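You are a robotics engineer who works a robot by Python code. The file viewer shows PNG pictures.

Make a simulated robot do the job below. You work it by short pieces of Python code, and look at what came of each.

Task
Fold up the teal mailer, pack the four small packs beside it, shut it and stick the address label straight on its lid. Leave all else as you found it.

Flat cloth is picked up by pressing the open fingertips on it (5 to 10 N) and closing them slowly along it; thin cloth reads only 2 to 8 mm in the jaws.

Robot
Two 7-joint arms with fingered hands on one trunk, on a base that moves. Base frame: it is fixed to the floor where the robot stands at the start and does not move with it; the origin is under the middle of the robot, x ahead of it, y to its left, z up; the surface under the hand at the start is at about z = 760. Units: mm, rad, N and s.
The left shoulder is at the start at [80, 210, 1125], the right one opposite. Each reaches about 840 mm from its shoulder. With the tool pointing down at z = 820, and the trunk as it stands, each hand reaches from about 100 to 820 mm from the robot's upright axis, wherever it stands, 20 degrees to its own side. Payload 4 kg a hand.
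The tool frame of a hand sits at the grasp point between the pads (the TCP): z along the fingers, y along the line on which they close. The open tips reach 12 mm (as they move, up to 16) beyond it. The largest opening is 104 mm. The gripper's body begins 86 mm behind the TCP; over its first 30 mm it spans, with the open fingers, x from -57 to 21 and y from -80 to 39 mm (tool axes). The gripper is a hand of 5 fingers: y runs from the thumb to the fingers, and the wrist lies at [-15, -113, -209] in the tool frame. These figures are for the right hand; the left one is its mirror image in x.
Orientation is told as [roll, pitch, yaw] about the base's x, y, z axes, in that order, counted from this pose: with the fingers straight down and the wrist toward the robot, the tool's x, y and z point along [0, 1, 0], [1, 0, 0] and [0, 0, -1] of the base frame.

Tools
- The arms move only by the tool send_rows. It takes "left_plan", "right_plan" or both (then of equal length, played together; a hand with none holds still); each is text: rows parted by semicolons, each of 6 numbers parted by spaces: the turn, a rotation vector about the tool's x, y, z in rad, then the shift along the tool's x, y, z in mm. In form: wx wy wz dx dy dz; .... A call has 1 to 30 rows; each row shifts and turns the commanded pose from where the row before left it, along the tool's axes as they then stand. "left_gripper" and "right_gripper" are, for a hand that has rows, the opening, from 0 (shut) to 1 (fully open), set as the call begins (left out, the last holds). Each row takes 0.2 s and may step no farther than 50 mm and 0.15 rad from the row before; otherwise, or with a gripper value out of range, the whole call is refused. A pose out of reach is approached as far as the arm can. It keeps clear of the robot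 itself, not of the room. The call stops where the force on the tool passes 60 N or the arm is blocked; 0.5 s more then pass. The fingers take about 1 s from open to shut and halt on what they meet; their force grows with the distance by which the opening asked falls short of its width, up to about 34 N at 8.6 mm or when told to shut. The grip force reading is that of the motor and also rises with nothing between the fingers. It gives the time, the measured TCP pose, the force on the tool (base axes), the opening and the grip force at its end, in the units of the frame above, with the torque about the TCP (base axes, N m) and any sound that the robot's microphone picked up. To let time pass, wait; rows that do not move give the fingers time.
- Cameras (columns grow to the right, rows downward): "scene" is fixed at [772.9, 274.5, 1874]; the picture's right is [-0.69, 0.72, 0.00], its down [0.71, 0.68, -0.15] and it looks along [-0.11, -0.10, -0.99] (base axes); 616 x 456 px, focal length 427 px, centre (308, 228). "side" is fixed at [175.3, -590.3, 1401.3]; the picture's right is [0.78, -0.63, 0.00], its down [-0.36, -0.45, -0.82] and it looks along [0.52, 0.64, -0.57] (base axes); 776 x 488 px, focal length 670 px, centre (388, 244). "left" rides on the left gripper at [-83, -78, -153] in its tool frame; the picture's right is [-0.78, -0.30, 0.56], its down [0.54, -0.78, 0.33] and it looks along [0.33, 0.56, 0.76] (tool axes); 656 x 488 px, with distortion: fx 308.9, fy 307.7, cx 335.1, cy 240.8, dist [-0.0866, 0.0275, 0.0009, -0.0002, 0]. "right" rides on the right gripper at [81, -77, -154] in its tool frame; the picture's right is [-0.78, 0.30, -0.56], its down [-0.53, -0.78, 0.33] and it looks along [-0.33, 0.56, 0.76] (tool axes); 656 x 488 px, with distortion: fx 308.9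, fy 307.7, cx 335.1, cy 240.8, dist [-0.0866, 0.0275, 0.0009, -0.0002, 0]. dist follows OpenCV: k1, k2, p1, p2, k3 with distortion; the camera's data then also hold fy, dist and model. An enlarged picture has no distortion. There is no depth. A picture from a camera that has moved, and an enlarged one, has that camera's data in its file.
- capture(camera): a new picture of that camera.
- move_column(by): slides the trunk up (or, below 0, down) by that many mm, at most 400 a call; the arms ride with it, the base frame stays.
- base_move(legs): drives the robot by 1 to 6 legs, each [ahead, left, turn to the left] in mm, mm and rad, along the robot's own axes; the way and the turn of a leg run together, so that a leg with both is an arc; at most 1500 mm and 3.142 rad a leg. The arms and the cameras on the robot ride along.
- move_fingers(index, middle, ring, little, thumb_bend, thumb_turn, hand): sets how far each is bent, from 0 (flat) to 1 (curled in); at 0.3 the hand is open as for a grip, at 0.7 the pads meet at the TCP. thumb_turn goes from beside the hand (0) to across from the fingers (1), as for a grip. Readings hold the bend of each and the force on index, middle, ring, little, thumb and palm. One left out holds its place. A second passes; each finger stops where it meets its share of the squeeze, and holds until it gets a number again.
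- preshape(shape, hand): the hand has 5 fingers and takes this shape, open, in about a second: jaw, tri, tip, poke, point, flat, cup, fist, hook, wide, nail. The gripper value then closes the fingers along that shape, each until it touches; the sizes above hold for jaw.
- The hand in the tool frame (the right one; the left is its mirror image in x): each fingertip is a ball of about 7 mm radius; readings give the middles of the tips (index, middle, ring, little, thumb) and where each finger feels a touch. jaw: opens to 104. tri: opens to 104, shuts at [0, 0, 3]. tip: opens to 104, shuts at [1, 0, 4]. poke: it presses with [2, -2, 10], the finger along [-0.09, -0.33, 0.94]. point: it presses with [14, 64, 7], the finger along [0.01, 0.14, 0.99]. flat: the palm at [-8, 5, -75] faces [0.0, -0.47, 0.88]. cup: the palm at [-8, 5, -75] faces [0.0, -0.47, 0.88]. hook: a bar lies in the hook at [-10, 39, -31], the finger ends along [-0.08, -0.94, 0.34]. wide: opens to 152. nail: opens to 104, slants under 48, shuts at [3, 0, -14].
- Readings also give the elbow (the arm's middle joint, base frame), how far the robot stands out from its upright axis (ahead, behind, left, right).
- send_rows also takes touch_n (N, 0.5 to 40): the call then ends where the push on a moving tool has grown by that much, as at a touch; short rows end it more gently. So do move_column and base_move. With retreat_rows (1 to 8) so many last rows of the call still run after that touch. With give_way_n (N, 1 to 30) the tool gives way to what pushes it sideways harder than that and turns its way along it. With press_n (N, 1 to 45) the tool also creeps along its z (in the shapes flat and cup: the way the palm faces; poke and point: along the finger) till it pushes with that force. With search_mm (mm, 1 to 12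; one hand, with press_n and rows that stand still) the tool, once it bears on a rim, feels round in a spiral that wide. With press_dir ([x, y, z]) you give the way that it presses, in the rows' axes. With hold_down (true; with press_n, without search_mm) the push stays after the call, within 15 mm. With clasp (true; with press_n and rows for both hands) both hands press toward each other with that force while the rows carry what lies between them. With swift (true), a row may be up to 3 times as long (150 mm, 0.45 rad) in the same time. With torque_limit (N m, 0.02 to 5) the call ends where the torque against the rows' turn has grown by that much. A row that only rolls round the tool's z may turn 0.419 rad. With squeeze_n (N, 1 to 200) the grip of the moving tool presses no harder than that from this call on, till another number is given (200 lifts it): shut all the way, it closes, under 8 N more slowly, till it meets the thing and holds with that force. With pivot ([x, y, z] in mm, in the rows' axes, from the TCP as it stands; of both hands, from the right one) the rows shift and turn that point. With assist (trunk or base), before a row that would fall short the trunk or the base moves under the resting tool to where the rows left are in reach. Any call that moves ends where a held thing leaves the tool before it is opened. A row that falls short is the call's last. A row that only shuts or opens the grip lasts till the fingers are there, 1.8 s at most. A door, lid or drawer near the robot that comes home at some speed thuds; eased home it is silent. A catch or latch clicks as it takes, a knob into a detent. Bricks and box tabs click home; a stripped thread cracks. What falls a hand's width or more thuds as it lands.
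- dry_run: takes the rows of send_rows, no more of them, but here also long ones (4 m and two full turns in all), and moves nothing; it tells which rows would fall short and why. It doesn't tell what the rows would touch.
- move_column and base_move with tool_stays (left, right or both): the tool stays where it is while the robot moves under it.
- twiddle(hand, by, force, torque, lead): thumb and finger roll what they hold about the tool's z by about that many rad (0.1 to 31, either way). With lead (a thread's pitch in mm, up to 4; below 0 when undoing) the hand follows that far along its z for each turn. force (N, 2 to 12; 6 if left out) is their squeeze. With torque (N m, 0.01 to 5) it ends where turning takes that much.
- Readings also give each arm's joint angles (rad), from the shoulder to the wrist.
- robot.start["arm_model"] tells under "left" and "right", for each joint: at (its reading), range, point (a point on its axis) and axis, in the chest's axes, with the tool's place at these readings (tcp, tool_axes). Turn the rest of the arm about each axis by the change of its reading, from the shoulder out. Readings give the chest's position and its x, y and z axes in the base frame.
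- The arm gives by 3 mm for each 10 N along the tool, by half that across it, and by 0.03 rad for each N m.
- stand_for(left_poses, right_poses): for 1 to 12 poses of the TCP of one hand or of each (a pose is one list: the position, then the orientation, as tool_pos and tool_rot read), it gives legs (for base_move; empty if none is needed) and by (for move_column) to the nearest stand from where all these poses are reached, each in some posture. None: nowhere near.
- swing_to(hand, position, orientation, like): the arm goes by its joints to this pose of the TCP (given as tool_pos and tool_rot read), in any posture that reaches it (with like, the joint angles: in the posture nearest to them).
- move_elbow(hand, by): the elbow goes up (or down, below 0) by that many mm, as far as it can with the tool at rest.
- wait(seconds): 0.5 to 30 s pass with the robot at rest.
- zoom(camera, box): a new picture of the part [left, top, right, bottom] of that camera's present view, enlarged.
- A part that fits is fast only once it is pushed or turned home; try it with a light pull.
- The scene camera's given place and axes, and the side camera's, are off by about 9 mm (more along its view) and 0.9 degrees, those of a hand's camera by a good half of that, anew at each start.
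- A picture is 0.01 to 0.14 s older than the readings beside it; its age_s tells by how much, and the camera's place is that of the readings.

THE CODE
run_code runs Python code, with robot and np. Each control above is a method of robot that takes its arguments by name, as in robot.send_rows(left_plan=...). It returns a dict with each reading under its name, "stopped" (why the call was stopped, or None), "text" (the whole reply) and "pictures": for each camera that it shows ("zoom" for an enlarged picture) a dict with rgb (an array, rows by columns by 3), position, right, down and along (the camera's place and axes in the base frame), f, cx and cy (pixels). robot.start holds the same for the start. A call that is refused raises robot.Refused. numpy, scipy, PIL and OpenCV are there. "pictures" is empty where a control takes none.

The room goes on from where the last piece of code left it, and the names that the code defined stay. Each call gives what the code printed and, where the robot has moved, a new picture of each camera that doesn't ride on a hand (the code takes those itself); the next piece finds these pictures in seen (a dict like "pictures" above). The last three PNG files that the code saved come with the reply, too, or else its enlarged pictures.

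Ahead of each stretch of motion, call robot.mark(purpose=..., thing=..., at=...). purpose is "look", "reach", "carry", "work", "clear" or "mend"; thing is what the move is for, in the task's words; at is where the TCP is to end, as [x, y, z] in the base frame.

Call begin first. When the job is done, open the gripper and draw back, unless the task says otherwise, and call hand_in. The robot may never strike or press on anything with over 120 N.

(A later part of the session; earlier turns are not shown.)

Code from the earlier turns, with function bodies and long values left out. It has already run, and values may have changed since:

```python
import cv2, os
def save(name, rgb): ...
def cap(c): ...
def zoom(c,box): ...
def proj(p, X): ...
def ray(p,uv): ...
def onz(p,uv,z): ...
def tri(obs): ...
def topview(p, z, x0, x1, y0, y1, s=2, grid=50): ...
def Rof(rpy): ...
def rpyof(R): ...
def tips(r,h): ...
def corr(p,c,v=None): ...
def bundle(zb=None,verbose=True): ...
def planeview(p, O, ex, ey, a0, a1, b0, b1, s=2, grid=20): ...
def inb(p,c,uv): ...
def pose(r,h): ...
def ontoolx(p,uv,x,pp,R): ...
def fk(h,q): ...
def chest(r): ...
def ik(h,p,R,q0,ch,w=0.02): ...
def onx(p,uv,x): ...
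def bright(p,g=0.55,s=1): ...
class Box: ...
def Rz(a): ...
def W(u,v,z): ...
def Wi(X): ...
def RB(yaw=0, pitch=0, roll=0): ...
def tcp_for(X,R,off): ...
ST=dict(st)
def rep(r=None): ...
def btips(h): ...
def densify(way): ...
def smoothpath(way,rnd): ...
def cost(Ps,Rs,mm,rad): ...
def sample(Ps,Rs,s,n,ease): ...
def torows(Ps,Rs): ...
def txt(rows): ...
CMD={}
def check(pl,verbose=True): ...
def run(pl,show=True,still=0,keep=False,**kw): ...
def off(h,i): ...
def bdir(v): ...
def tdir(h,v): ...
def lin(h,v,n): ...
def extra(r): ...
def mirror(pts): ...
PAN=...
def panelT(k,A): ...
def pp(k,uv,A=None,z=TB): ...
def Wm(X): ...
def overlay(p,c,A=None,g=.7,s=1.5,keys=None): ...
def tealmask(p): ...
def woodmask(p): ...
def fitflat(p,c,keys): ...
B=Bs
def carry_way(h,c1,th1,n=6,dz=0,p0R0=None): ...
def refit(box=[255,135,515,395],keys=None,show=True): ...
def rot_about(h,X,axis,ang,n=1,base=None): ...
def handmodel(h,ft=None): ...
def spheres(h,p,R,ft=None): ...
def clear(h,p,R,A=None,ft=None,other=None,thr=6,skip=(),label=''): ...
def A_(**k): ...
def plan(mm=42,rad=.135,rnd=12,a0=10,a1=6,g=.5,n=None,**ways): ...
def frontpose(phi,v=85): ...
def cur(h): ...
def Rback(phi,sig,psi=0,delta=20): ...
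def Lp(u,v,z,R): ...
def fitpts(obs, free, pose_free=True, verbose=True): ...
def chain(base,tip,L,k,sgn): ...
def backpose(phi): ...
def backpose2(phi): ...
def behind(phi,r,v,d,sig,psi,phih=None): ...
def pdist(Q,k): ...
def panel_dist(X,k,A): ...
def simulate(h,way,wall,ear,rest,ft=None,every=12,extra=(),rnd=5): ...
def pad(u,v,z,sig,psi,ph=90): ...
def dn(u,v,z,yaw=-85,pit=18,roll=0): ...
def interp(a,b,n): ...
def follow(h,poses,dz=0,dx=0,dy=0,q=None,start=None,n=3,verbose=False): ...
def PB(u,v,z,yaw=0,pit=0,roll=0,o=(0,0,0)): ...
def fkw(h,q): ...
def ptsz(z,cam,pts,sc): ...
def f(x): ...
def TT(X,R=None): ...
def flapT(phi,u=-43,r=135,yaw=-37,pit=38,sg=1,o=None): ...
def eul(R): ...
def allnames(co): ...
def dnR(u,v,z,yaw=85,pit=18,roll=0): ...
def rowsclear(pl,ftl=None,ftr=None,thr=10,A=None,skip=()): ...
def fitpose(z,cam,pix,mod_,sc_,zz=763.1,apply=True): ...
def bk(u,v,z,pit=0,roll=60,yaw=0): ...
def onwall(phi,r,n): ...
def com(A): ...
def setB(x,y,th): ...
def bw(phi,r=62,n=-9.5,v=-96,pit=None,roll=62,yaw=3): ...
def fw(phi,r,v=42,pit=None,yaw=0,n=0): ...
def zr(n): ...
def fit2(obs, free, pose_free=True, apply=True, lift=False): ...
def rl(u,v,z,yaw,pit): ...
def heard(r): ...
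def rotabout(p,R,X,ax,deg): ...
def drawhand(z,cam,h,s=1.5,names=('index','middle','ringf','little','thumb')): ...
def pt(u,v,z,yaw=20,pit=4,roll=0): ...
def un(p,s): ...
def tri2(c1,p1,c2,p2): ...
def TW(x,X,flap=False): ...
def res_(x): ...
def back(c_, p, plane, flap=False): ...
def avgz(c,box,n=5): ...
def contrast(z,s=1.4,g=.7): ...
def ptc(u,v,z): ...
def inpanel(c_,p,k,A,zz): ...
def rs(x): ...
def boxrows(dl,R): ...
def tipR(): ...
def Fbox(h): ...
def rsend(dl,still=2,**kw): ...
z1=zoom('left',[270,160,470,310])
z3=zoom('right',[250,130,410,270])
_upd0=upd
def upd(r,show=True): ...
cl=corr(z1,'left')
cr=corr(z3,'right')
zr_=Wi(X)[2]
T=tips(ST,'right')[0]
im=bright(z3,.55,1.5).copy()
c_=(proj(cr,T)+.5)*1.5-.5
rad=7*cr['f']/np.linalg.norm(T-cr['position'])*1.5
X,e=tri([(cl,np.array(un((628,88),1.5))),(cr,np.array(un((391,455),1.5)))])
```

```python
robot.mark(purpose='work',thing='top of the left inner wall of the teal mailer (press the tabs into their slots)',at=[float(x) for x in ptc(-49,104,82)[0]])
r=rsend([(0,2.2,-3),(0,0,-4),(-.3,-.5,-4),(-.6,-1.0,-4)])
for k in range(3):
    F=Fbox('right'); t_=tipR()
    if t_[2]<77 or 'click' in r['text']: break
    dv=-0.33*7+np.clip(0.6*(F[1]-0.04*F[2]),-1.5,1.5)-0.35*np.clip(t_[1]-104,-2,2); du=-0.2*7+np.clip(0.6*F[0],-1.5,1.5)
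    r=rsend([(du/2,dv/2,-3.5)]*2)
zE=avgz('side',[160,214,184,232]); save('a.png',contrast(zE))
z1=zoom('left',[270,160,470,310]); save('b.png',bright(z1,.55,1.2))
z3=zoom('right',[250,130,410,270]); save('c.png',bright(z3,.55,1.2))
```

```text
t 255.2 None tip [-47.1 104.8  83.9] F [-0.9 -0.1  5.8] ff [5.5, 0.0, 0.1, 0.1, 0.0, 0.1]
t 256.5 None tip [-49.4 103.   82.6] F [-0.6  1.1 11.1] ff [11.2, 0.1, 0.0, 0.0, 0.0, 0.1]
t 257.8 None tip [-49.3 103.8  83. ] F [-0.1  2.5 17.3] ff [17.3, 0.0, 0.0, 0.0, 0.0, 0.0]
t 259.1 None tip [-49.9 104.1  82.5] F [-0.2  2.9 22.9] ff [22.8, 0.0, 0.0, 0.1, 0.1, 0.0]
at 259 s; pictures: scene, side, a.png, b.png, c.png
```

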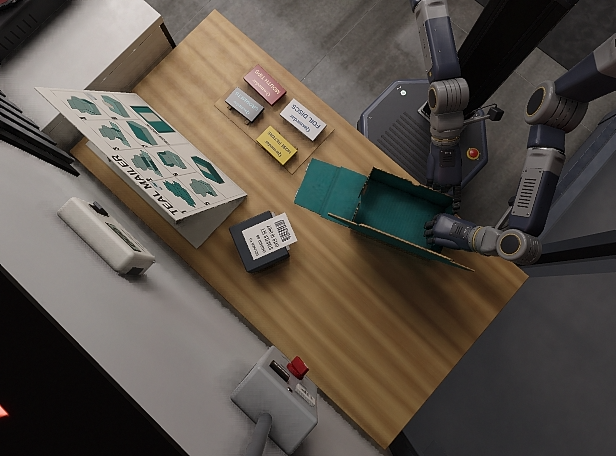

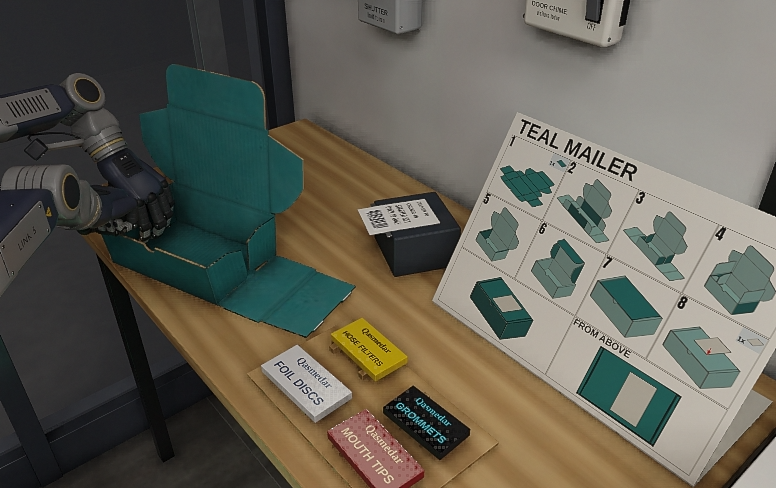

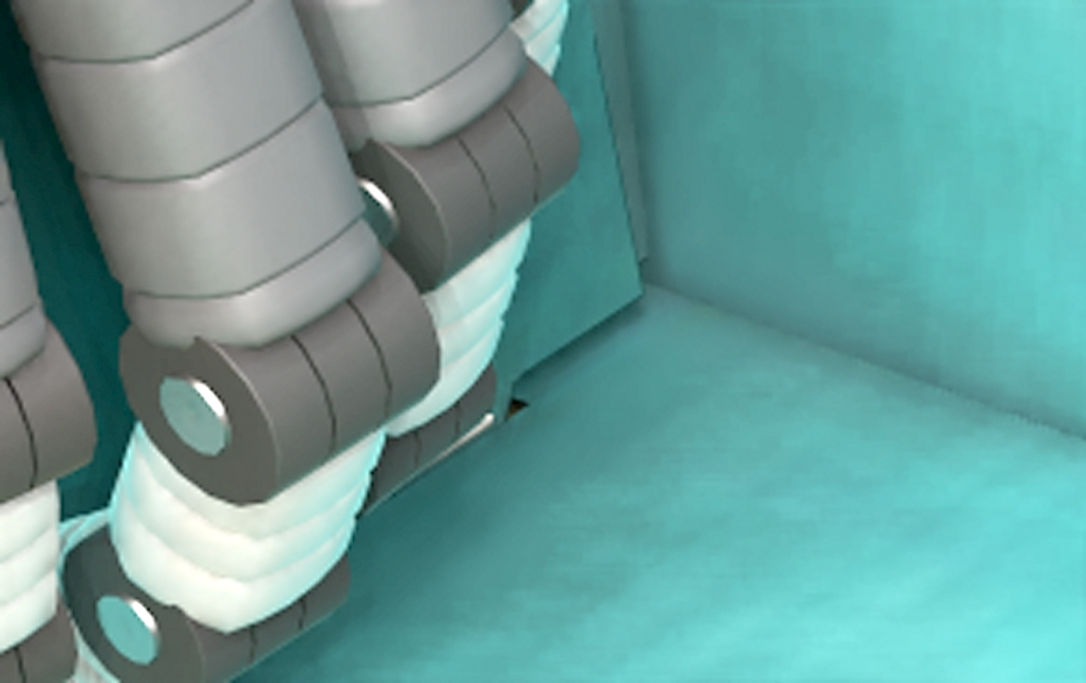

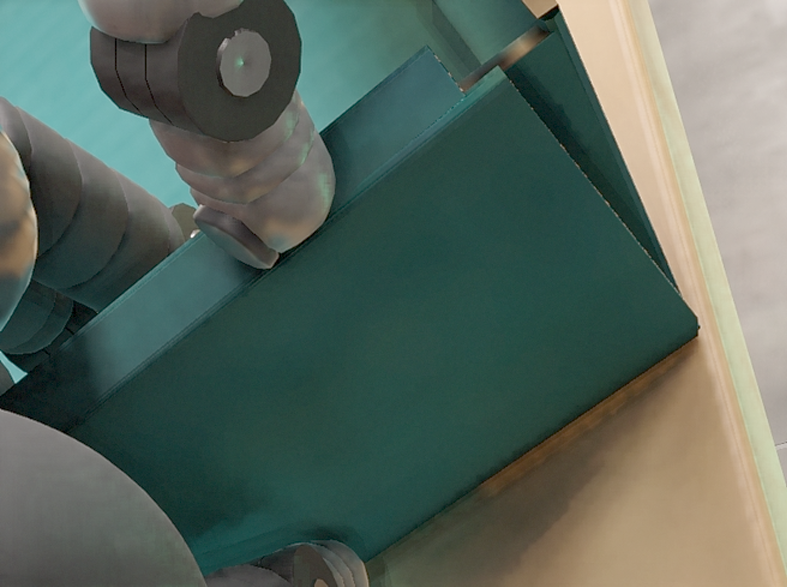

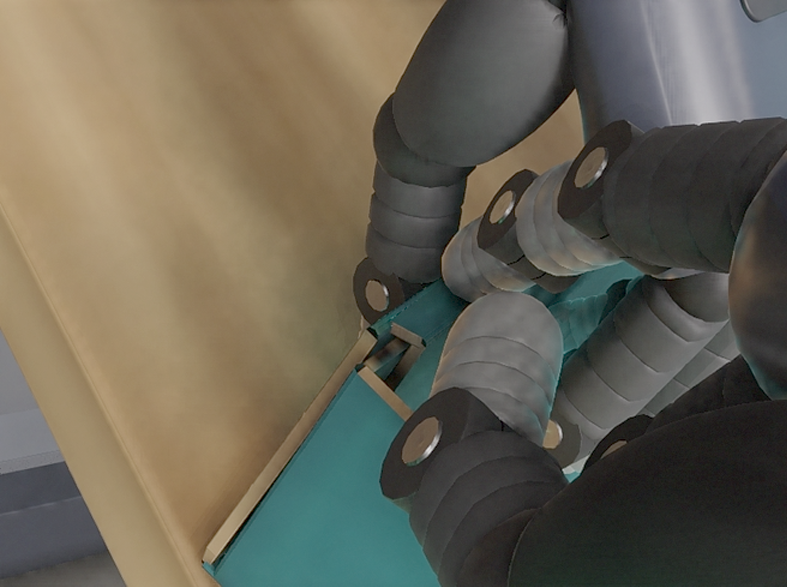

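```python
robot.mark(purpose='work',thing='left inner wall of the teal mailer (ease the pinch so the tabs sink)',at=[float(x) for x in ST['left_tool_pos']])
r=robot.send_rows(left_plan=zr(7),left_gripper=0.0,squeeze_n=8); CMD.clear(); upd(r); heard(r)
print(btips('left'),tipR().round(1))
zE=avgz('side',[160,214,184,232]); save('a.png',contrast(zE))
z1=zoom('left',[270,160,470,310]); save('b.png',bright(z1,.55,1.2))
z3=zoom('right',[250,130,410,270]); save('c.png',bright(z3,.55,1.2))
```

```text
t 261.0 stopped: None
  * left_mean force [0.77, -2.94, 3.25]
  * left_touch [[-7.3, 6.4, 2.5], [10.0, 5.4, 3.3], [26.9, 4.4, 0.2], None, [0.6, -4.8, 2.1]]
  * right_mean force [0.32, 5.02, 23.48]
  * right_touch [[10.9, 64.8, 3.3], None, None, None, None]
  * left joints allow a turn about the tool's z of [1.745, -4.363]
  left tcp [430.2 397.8 775.9] box [ -8.6 106.4  15.4] rpy [ -0.5  -0.1 -72.7] F(box) [-0.4 -2.5  4.1] w 11.9 ff [5.4, 0.9, 1.5, 0.0, 4.8, 0.0] 
      q [-0.03  0.19  0.54  1.24  0.53 -1.55 -1.81] elbow [150.1, 373.4, 1017.1]
  right tcp [356.1 331.2 828.7] box [-99.7  66.2  68.2] rpy [  8.5 -10.7  43.5] F(box) [ 5.   6.  23.9] w 0.0 ff [24.2, 0.1, 0.0, 0.0, 0.1, 0.0] 
      q [-1.1   0.02  0.17  1.47 -0.02 -0.65  0.22] elbow [99.7, -50.6, 1013.6]
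[[-14.5  95.3  12.7]
 [  2.3  95.6  12.1]
 [ 18.2  97.2  16.2]
 [ 34.   96.3  26.8]
 [ -7.4 118.2  14.1]] [-50.5 105.5  82.1]
at 261 s; pictures: scene, side, a.png, b.png, c.png
```

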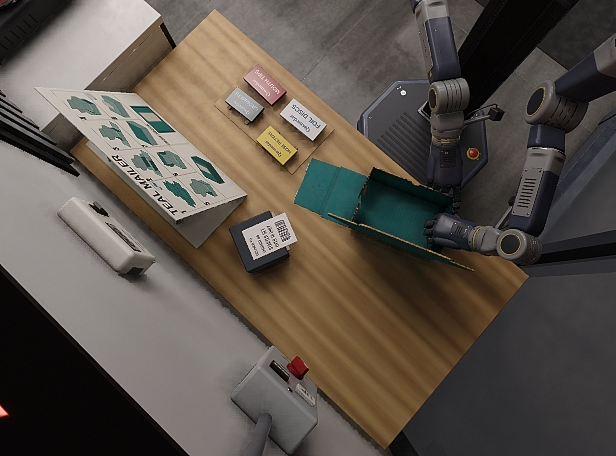

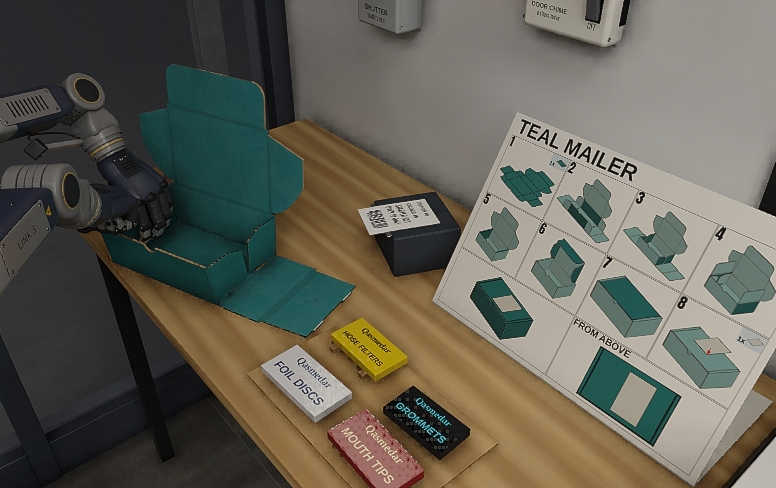

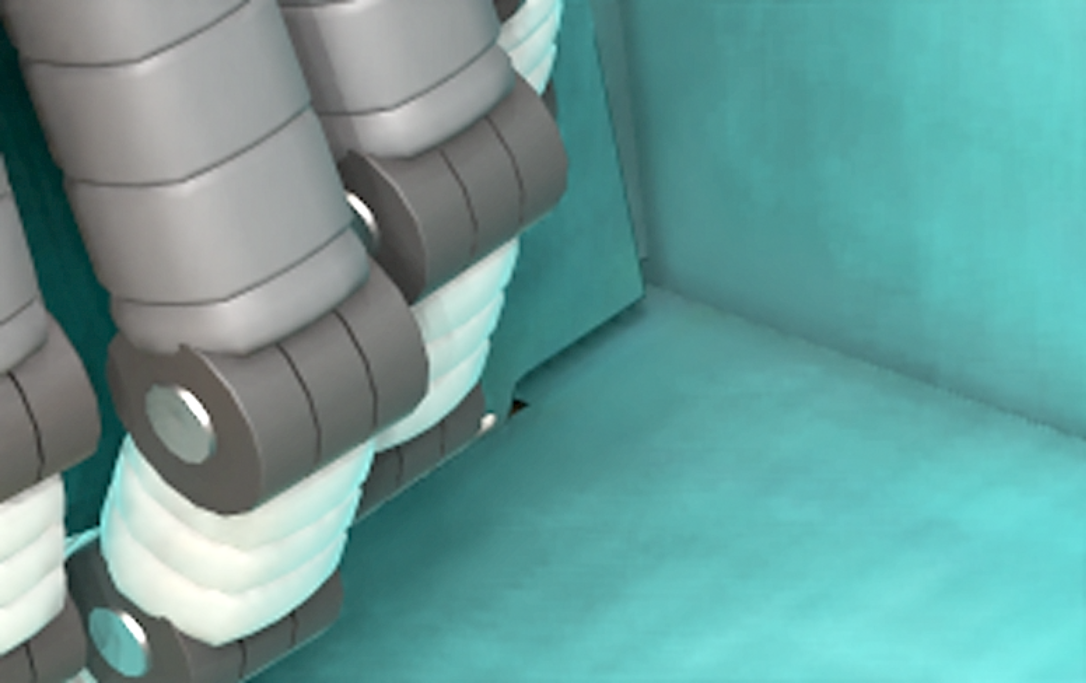

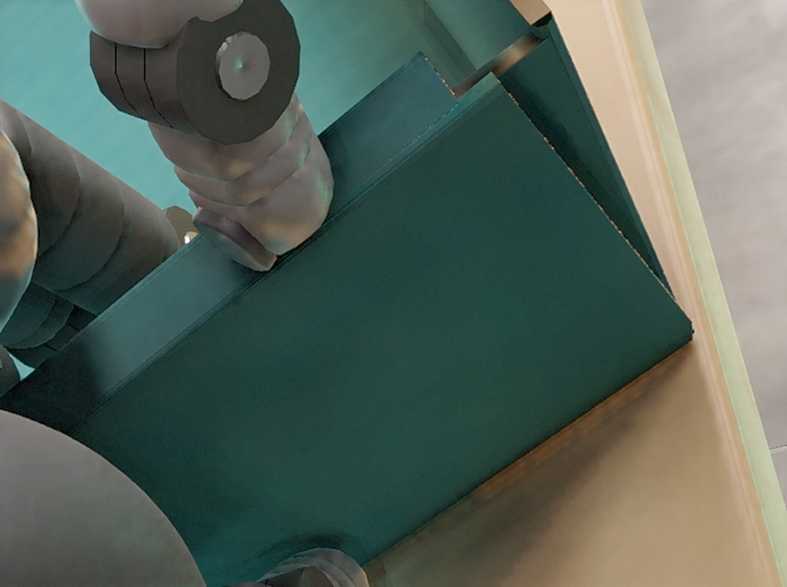

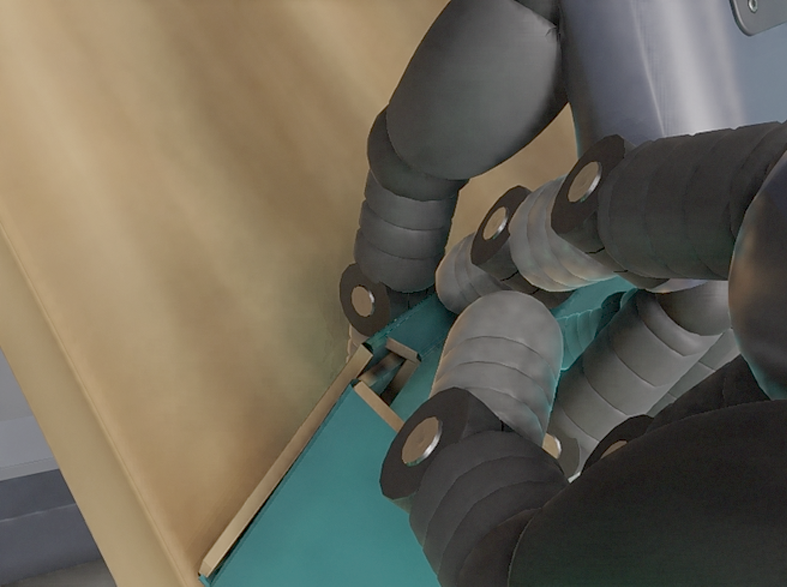

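```python
robot.mark(purpose='work',thing='top of the left inner wall of the teal mailer (press the tabs into their slots)',at=[float(x) for x in ptc(-50,104,80)[0]])
for k in range(3):
    F=Fbox('right'); t_=tipR()
    dv=-0.33*7+np.clip(0.5*(F[1]-0.12*F[2]),-1.2,1.2)-0.35*np.clip(t_[1]-104.5,-2,2); du=-0.2*7+np.clip(0.6*F[0],-1.5,1.5)
    r=rsend([(du/2,dv/2,-3.5)]*2)
    if tipR()[2]<77 or 'click' in r['text'] or r['stopped']: break
print(ST['right_fingertips'][0],ST['right_bend'])
zE=avgz('side',[160,214,184,232]); save('a.png',contrast(zE))
z1=zoom('left',[270,160,470,310]); save('b.png',bright(z1,.55,1.2))
z3=zoom('right',[250,130,410,270]); save('c.png',bright(z3,.55,1.2))
```

```text
t 262.0 None tip [-48.7 103.8  82.6] F [ 1.5  4.9 29.8] ff [29.9, 0.1, 0.1, 0.0, 0.0, 0.0]
t 262.9 None tip [-49.7 105.5  83.1] F [-0.7  5.2 35.2] ff [34.7, 0.1, 0.0, 0.0, 0.0, 0.1]
t 263.9 None tip [-50.  104.3  81.4] F [-2.1  5.  38.2] ff [37.2, 0.0, 0.0, 0.0, 0.0, 0.0]
[14.8, 69.8, -3.5] [0.23, 1.0, 1.0, 1.0, 0.98, 0.88]
at 264 s; pictures: scene, side, a.png, b.png, c.png
```

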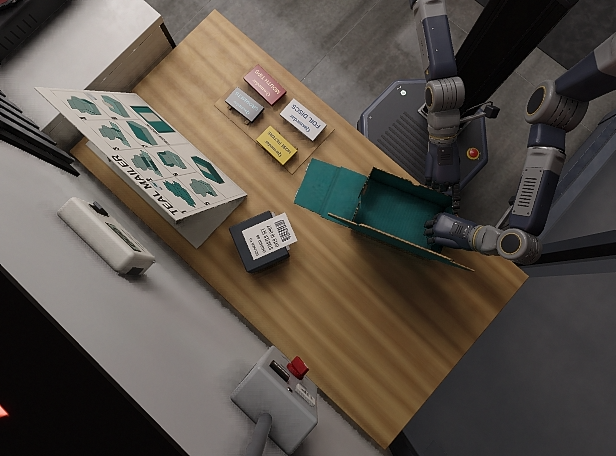

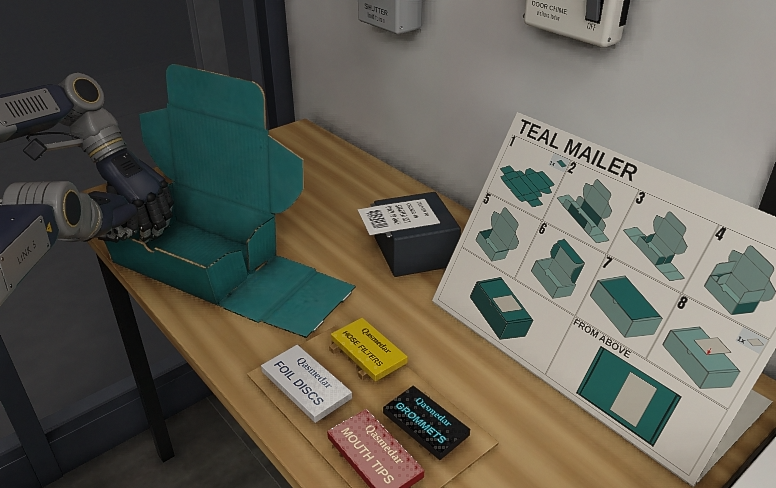

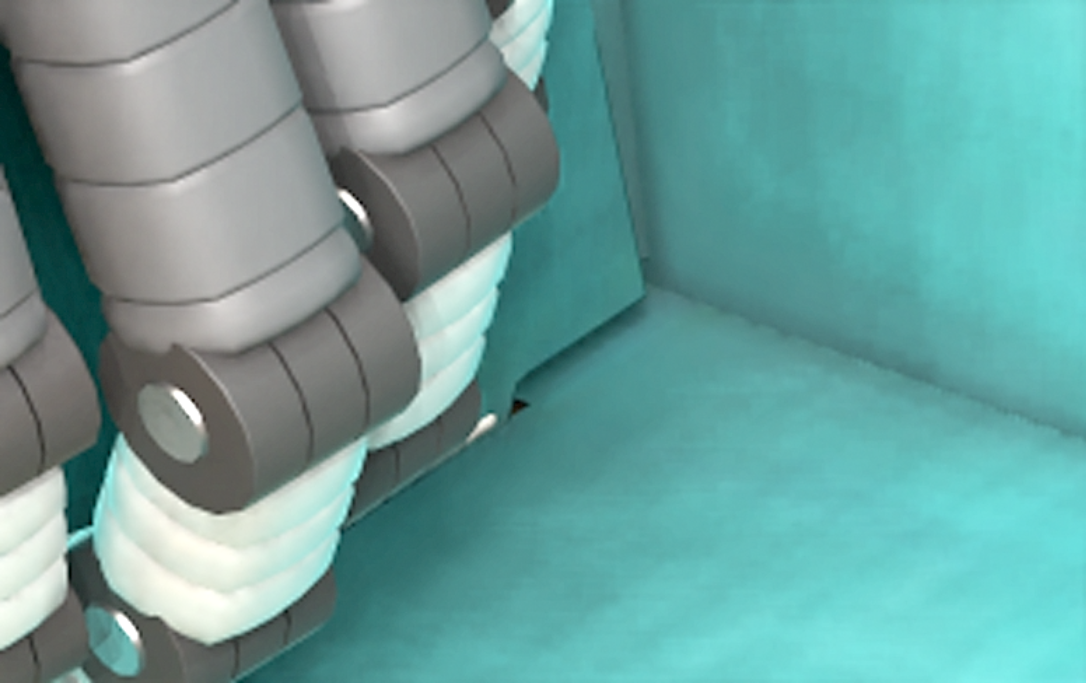

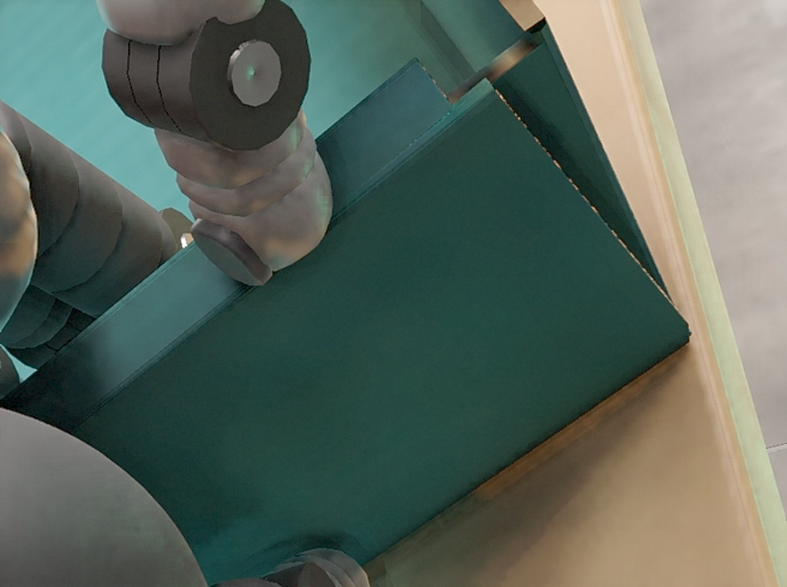

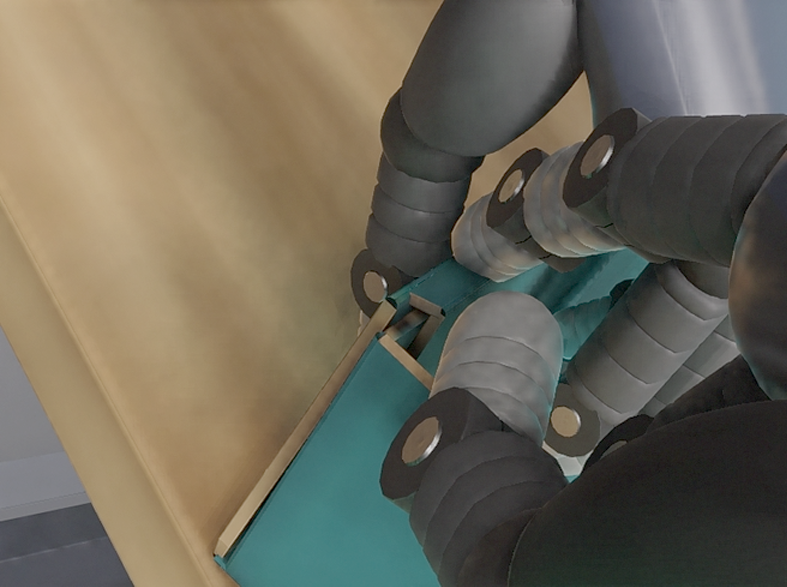

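```python
zA=zoom('side',[195,225,295,315]); zC=zoom('side',[95,205,195,275]); zD=zoom('side',[255,255,365,345])
save('a.png',bright(zA,.6,1.5)); save('b.png',bright(zC,.6,1.5)); save('c.png',bright(zD,.6,1.5))
```

```text
at 264 s; pictures: a.png, b.png, c.png
```

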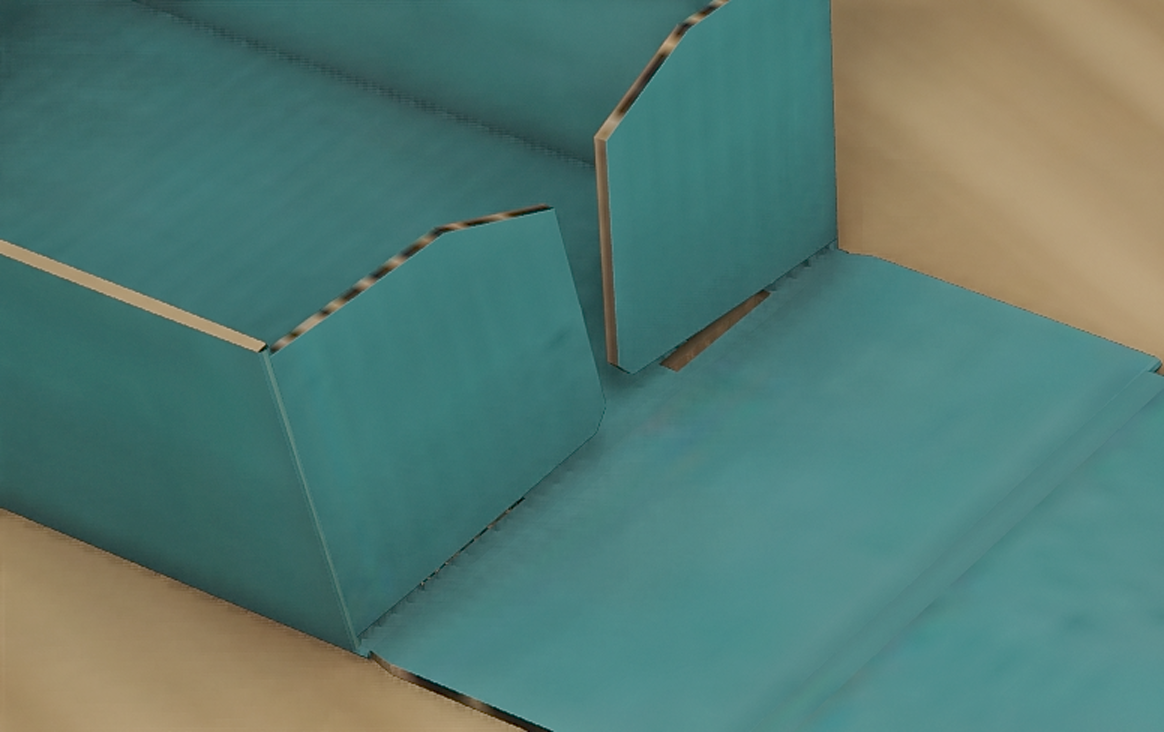

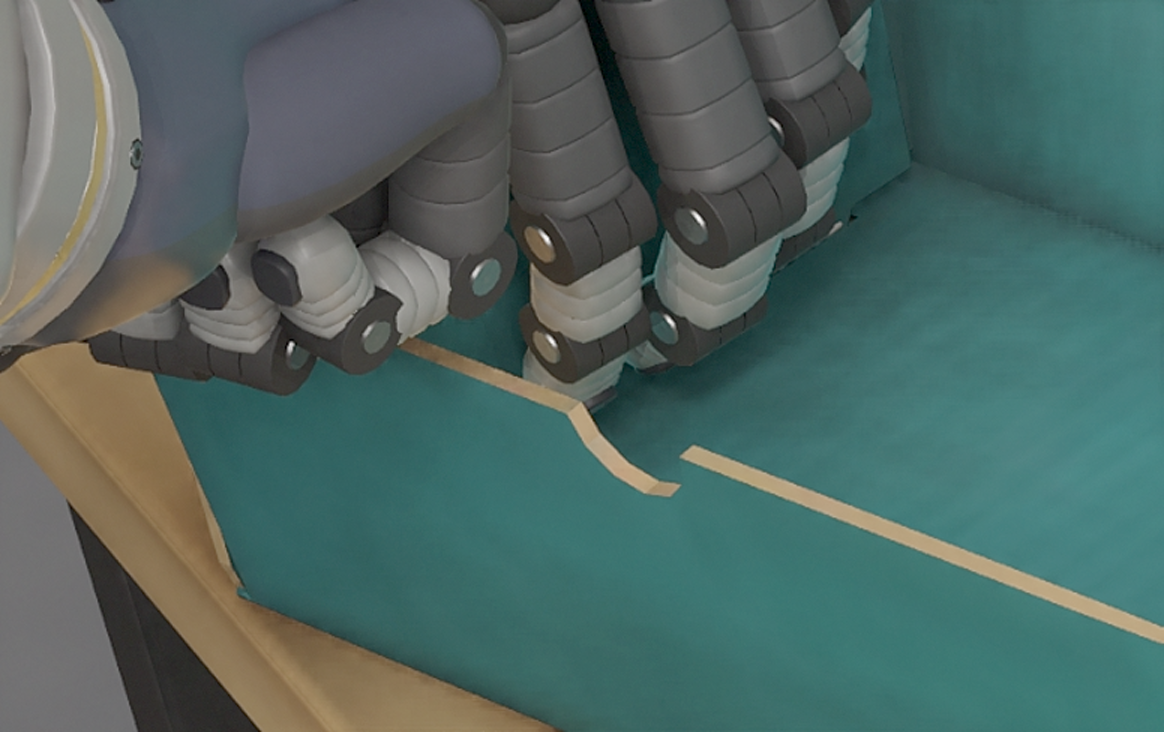

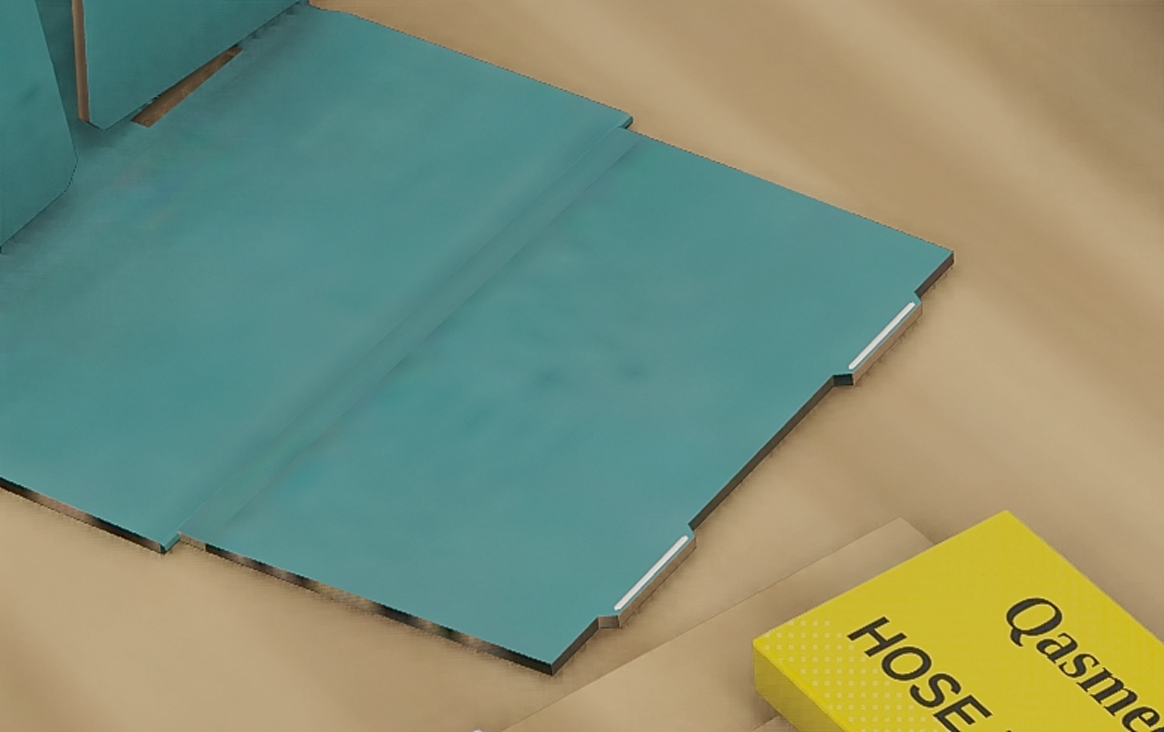

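```python
for k,sg in (('efL',1),('efR',-1)): PAN[k]=[(-74.5,110*sg),(-74.5,172.5*sg),(-78.5,176.4*sg),(-129.6,176.2*sg),(-142.5,151.2*sg),(-145.5,110*sg)]
for k,sg in (('ebL',1),('ebR',-1)): PAN[k]=[(74.5,110*sg),(74.5,172.5*sg),(78.5,176.4*sg),(129.6,176.2*sg),(142.5,151.2*sg),(145.5,110*sg)]
cA,cC,cD=[corr(z,'side') for z in (zA,zC,zD)]
obs=[(cA,(371,651),1.5,'oR',(-73,-112.5),2.7),(cA,(1160,358),1.5,'oR',(73,-188),2.7),(cA,(676,371),1.5,'base',(23.8,-108),2.7),(cA,(771,292),1.5,'base',(53.4,-108),2.7),
(cD,(551,663),1.5,'iR',(-65.8,-268),2.7),(cD,(953,251),1.5,'iR',(65.8,-268),2.7),(cD,(160,543),1.5,'oR',(-73,-188),2.7),
(cC,(243,595),1.5,'base',(-72.5,111.5),1.2),(cC,(859,216),1.5,'base',(53.4,104),2.7),
(cA,(259,351),1.5,'front',(-146.3,-110),0),(cC,(681,456),1.5,'front',(-146.3,-11),0),(cC,(568,413),1.5,'front',(-146.3,11),0),
(cA,(554,208),1.5,'efR',(-129.6,-176.2),0),(cA,(442,234),1.5,'efR',(-142.5,-151.2),0),(cA,(598,432),1.5,'efR',(-74.5,-172.5),0),
(cA,(607,140),1.5,'ebR',(129.6,-176.2),0),(cA,(689,28),1.5,'ebR',(142.5,-151.2),0),(cA,(630,373),1.5,'ebR',(74.5,-172.5),0),(cA,(619,364),1.5,'ebR',(78.5,-176.4),0)]
fit2(obs,['front','back','efR','ebR'])
print(btips('left'),tipR())
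```

```text
pose [478.4 298.   22.1] {'front': np.float64(83.1), 'back': np.float64(84.5), 'efR': np.float64(84.6), 'ebR': np.float64(91.6)} res [1.3 0.9 0.9 0.6 0.9 0.7 0.7 0.4 0.5 0.4 0.3 0.3 0.2 0.2 0.7 0.8 0.6 0.8 0.6]
[[-13.2 100.   12.6]
 [  2.6  99.1  12.6]
 [ 19.5  98.   16. ]
 [ 34.2  97.6  27.4]
 [ -5.6 122.4  14.6]] [-48.53 111.36  81.38]
at 264 s; pictures: none, as the robot has not moved
```

```python
p,R=pose(ST,'right'); print(eul(R),Wi(p).round(1))
for v in (110,90,70,50,30):
    X=Wm(pp('front',[(-146.3,v),(-126.3,v)],z=0)); print(v,((X-p)@R).round(1).tolist())
print(ST['right_fingertips'],ST['right_bend'])
pr_=cap('right'); save('a.png',bright(pr_,.55,1.6))
zz=zoom('side',[70,190,170,270]); save('b.png',bright(zz,.6,1.5))
zz=zoom('scene',[400,150,490,230]); save('c.png',bright(zz,.6,1.6))
```

```text
[22. 13.  9.] [-105.3   73.9   59.5]
110 [[25.9, 37.8, -3.3], [21.9, 35.4, 16.2]]
90 [[7.8, 30.6, -7.9], [3.8, 28.2, 11.5]]
70 [[-10.3, 23.5, -12.5], [-14.3, 21.1, 6.9]]
50 [[-28.4, 16.4, -17.2], [-32.4, 13.9, 2.3]]
30 [[-46.5, 9.2, -21.8], [-50.5, 6.8, -2.3]]
[[14.8, 69.8, -3.5], [-9.5, -7.4, -58.5], [-24.8, -10.5, -63.4], [-36.6, -9.3, -66.9], [17.2, 30.9, -27.3]] [0.23, 1.0, 1.0, 1.0, 0.98, 0.88]
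at 264 s; pictures: a.png, b.png, c.png
```

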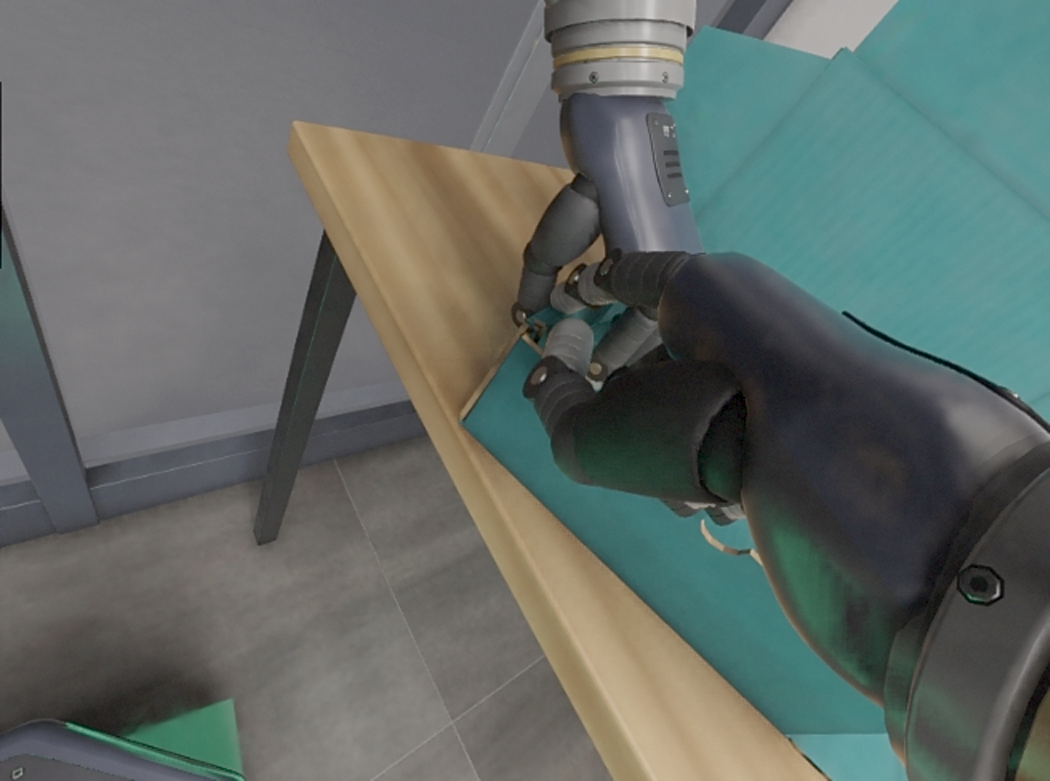

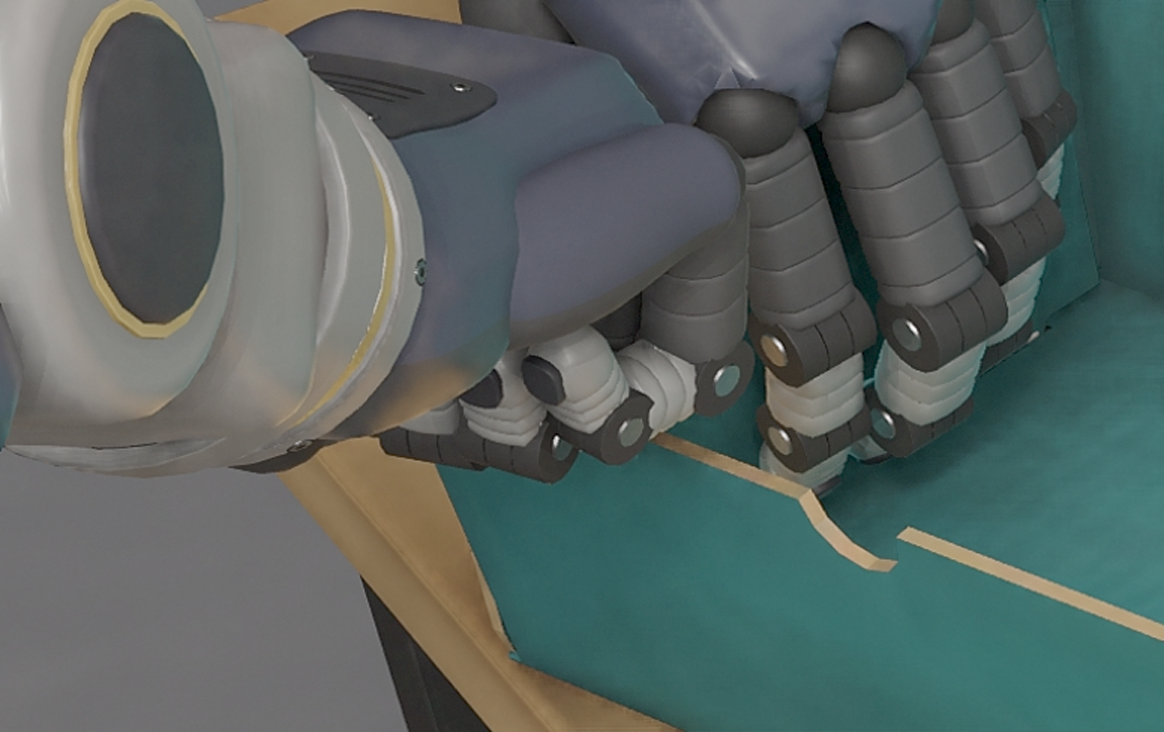

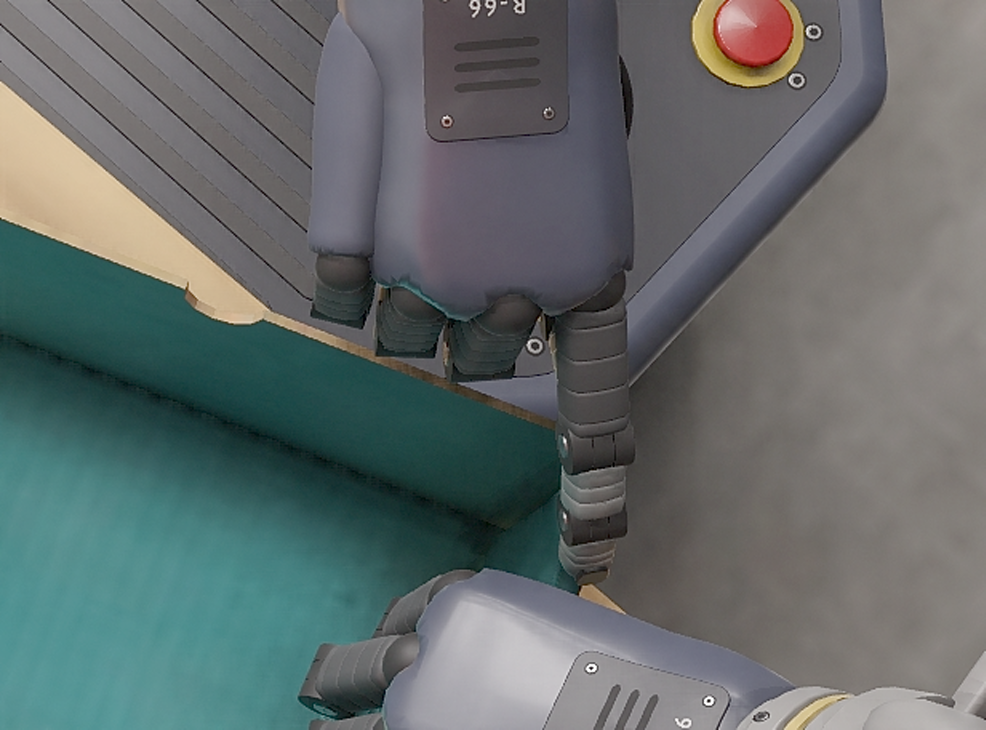

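```python
robot.mark(purpose='work',thing='front wall of the teal mailer (set it upright while the top is pressed)',at=[float(x) for x in ST['right_tool_pos']])
r=rsend([(1.1,1.6,5.5)]*2,still=0)
r=robot.move_fingers(hand='right',middle=0.73); CMD.clear(); upd(r); heard(r)
print(tipR().round(1),ST['right_fingertips'],ST['right_bend'])
zE=avgz('side',[160,214,184,232]); save('a.png',contrast(zE))
z1=zoom('left',[270,130,470,280]); save('b.png',bright(z1,.55,1.2))
z3=zoom('right',[250,130,410,270]); save('c.png',bright(z3,.55,1.2))
```

```text
t 264.8 None tip [-47.7 112.5  82.7] F [-1.8  5.7 30.6] ff [30.7, 0.0, 0.0, 0.1, 0.1, 0.1]
t 266.1 stopped: None
  * left_mean force [1.46, -2.69, 2.77]
  * left_touch [[-6.3, 5.8, 3.4], [10.5, 4.4, 2.5], [27.5, 4.9, 0.1], None, [1.2, -5.1, 1.9]]
  * right_mean force [-2.79, 4.69, 31.66]
  * right_touch [[12.0, 65.8, 0.6], None, None, None, None]
  left tcp [429.8 397.8 776.4] box [ -7.5 110.7  15.9] rpy [ -0.4   0.  -72.7] F(box) [ 0.2 -2.   2.4] w 10.4 ff [4.9, 1.1, 1.0, 0.1, 4.2, 0.1] 
      q [-0.03  0.19  0.54  1.24  0.53 -1.55 -1.81] elbow [150.1, 373.4, 1017.1]
  right tcp [354.7 328.8 825.8] box [-103.    75.1   65.3] rpy [  8.8 -12.1  43.7] F(box) [-1.9  5.3 32.9] w 28.7 ff [31.9, 0.0, 0.0, 0.0, 0.1, 0.0] 
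      q [-1.1   0.01  0.16  1.45 -0.02 -0.6   0.22] elbow [96.1, -52.5, 1012.7]
[-48.3 110.2  83.2] [[13.0, 66.1, -2.1], [-8.5, -7.0, -27.3], [-24.8, -10.5, -63.4], [-36.6, -9.3, -66.9], [17.2, 30.9, -27.3]] [0.26, 0.84, 1.0, 1.0, 0.98, 0.88]
at 266 s; pictures: scene, side, a.png, b.png, c.png
```

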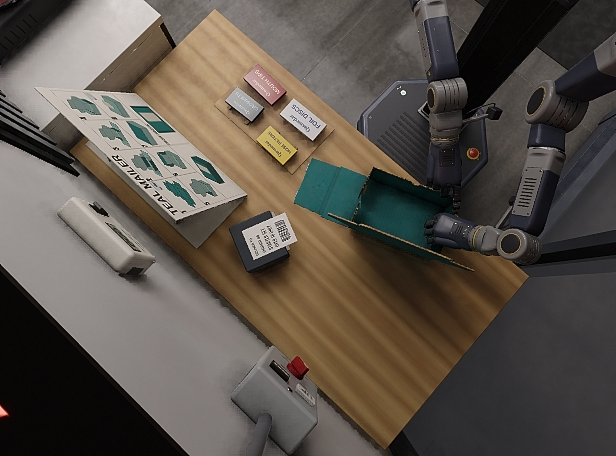

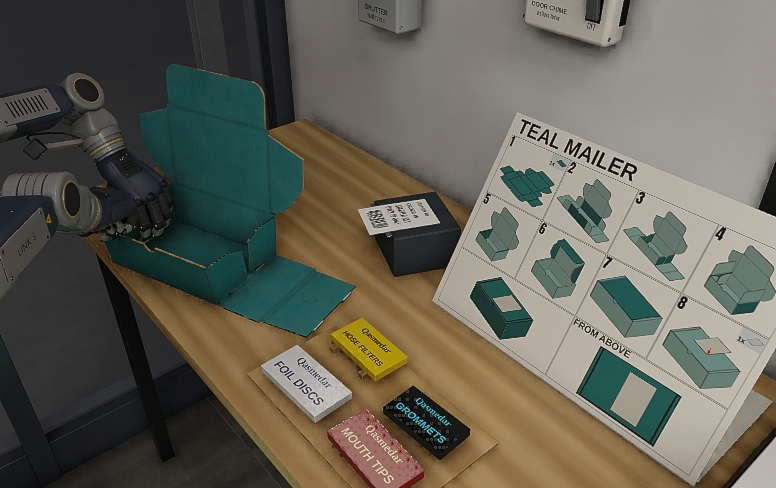

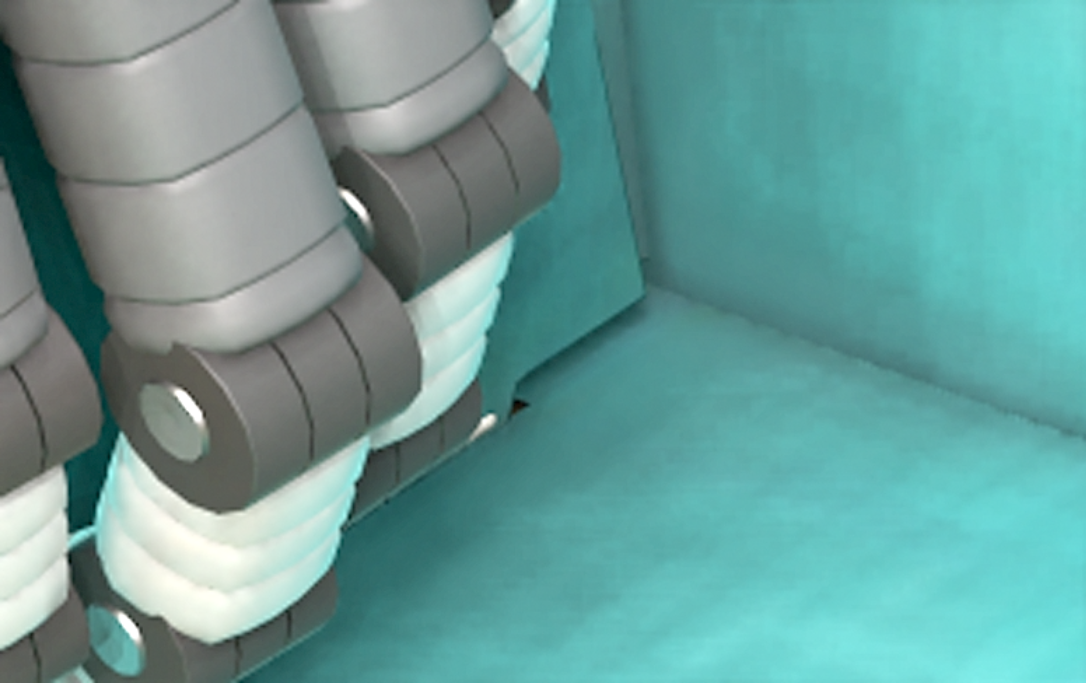

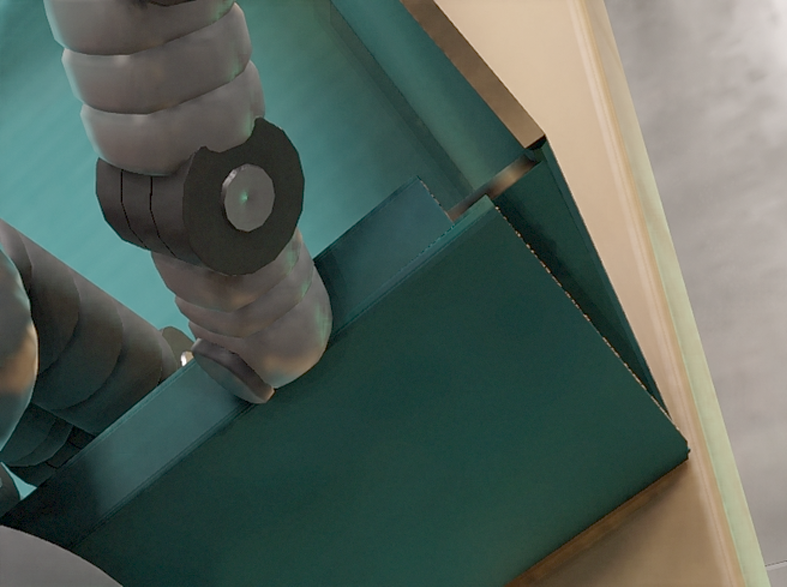

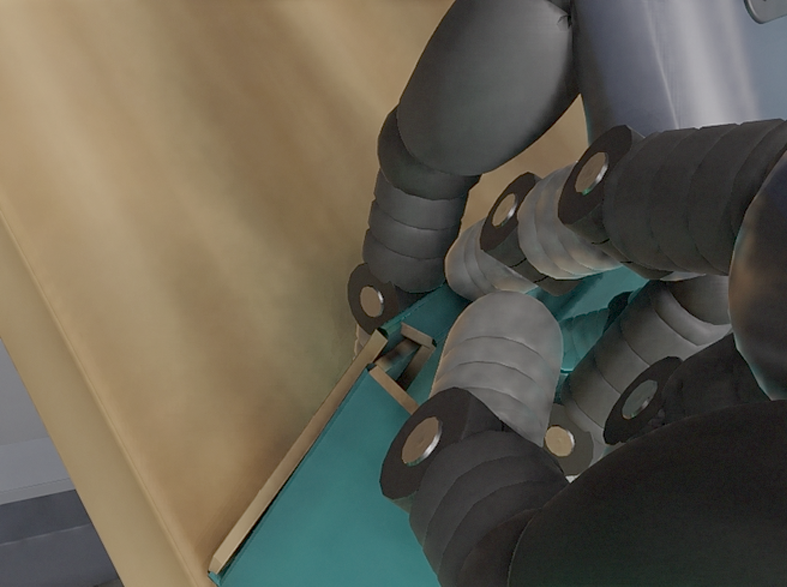

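```python
r=robot.wait(seconds=0.5); upd(r); heard(r)
print(tipR().round(1),ST['right_fingertips'],ST['right_bend'])
zE=avgz('side',[160,214,184,232]); save('a.png',contrast(zE))
z1=zoom('left',[230,60,470,280]); save('b.png',bright(z1,.55,1.4))
z3=zoom('side',[70,190,170,270]); save('c.png',bright(z3,.55,1.2))
```

```text
t 266.6 stopped: None
  * left_mean force [1.52, -2.26, 2.7]
  * left_touch [[-5.5, 6.0, 2.4], [9.8, 4.9, 2.7], [27.1, 4.1, 0.2], None, [0.6, -4.5, 1.7]]
  * right_mean force [-2.86, 4.86, 31.6]
  * right_touch [[12.5, 66.5, 1.3], None, None, None, None]
  left tcp [429.9 397.8 776.3] box [ -7.4 110.7  15.8] rpy [ -0.4   0.  -72.7] F(box) [-0.1 -2.2  2.7] w 11.4 ff [4.8, 1.1, 0.8, 0.1, 4.1, 0.0] 
      q [-0.03  0.19  0.54  1.24  0.53 -1.55 -1.81] elbow [150.1, 373.4, 1017.1]
  right tcp [354.7 328.8 825.8] box [-103.    75.1   65.3] rpy [  8.8 -12.1  43.7] F(box) [-0.8  5.7 32.3] w 28.7 ff [31.9, 0.0, 0.1, 0.0, 0.0, 0.0] 
      q [-1.1   0.01  0.16  1.45 -0.02 -0.6   0.22] elbow [96.1, -52.5, 1012.7]
[-48.3 110.2  83.2] [[13.0, 66.1, -2.1], [-9.6, -6.2, -17.1], [-24.8, -10.5, -63.4], [-36.6, -9.3, -66.9], [17.2, 30.9, -27.3]] [0.26, 0.8, 1.0, 1.0, 0.98, 0.88]
at 267 s; pictures: scene, side, a.png, b.png, c.png
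```

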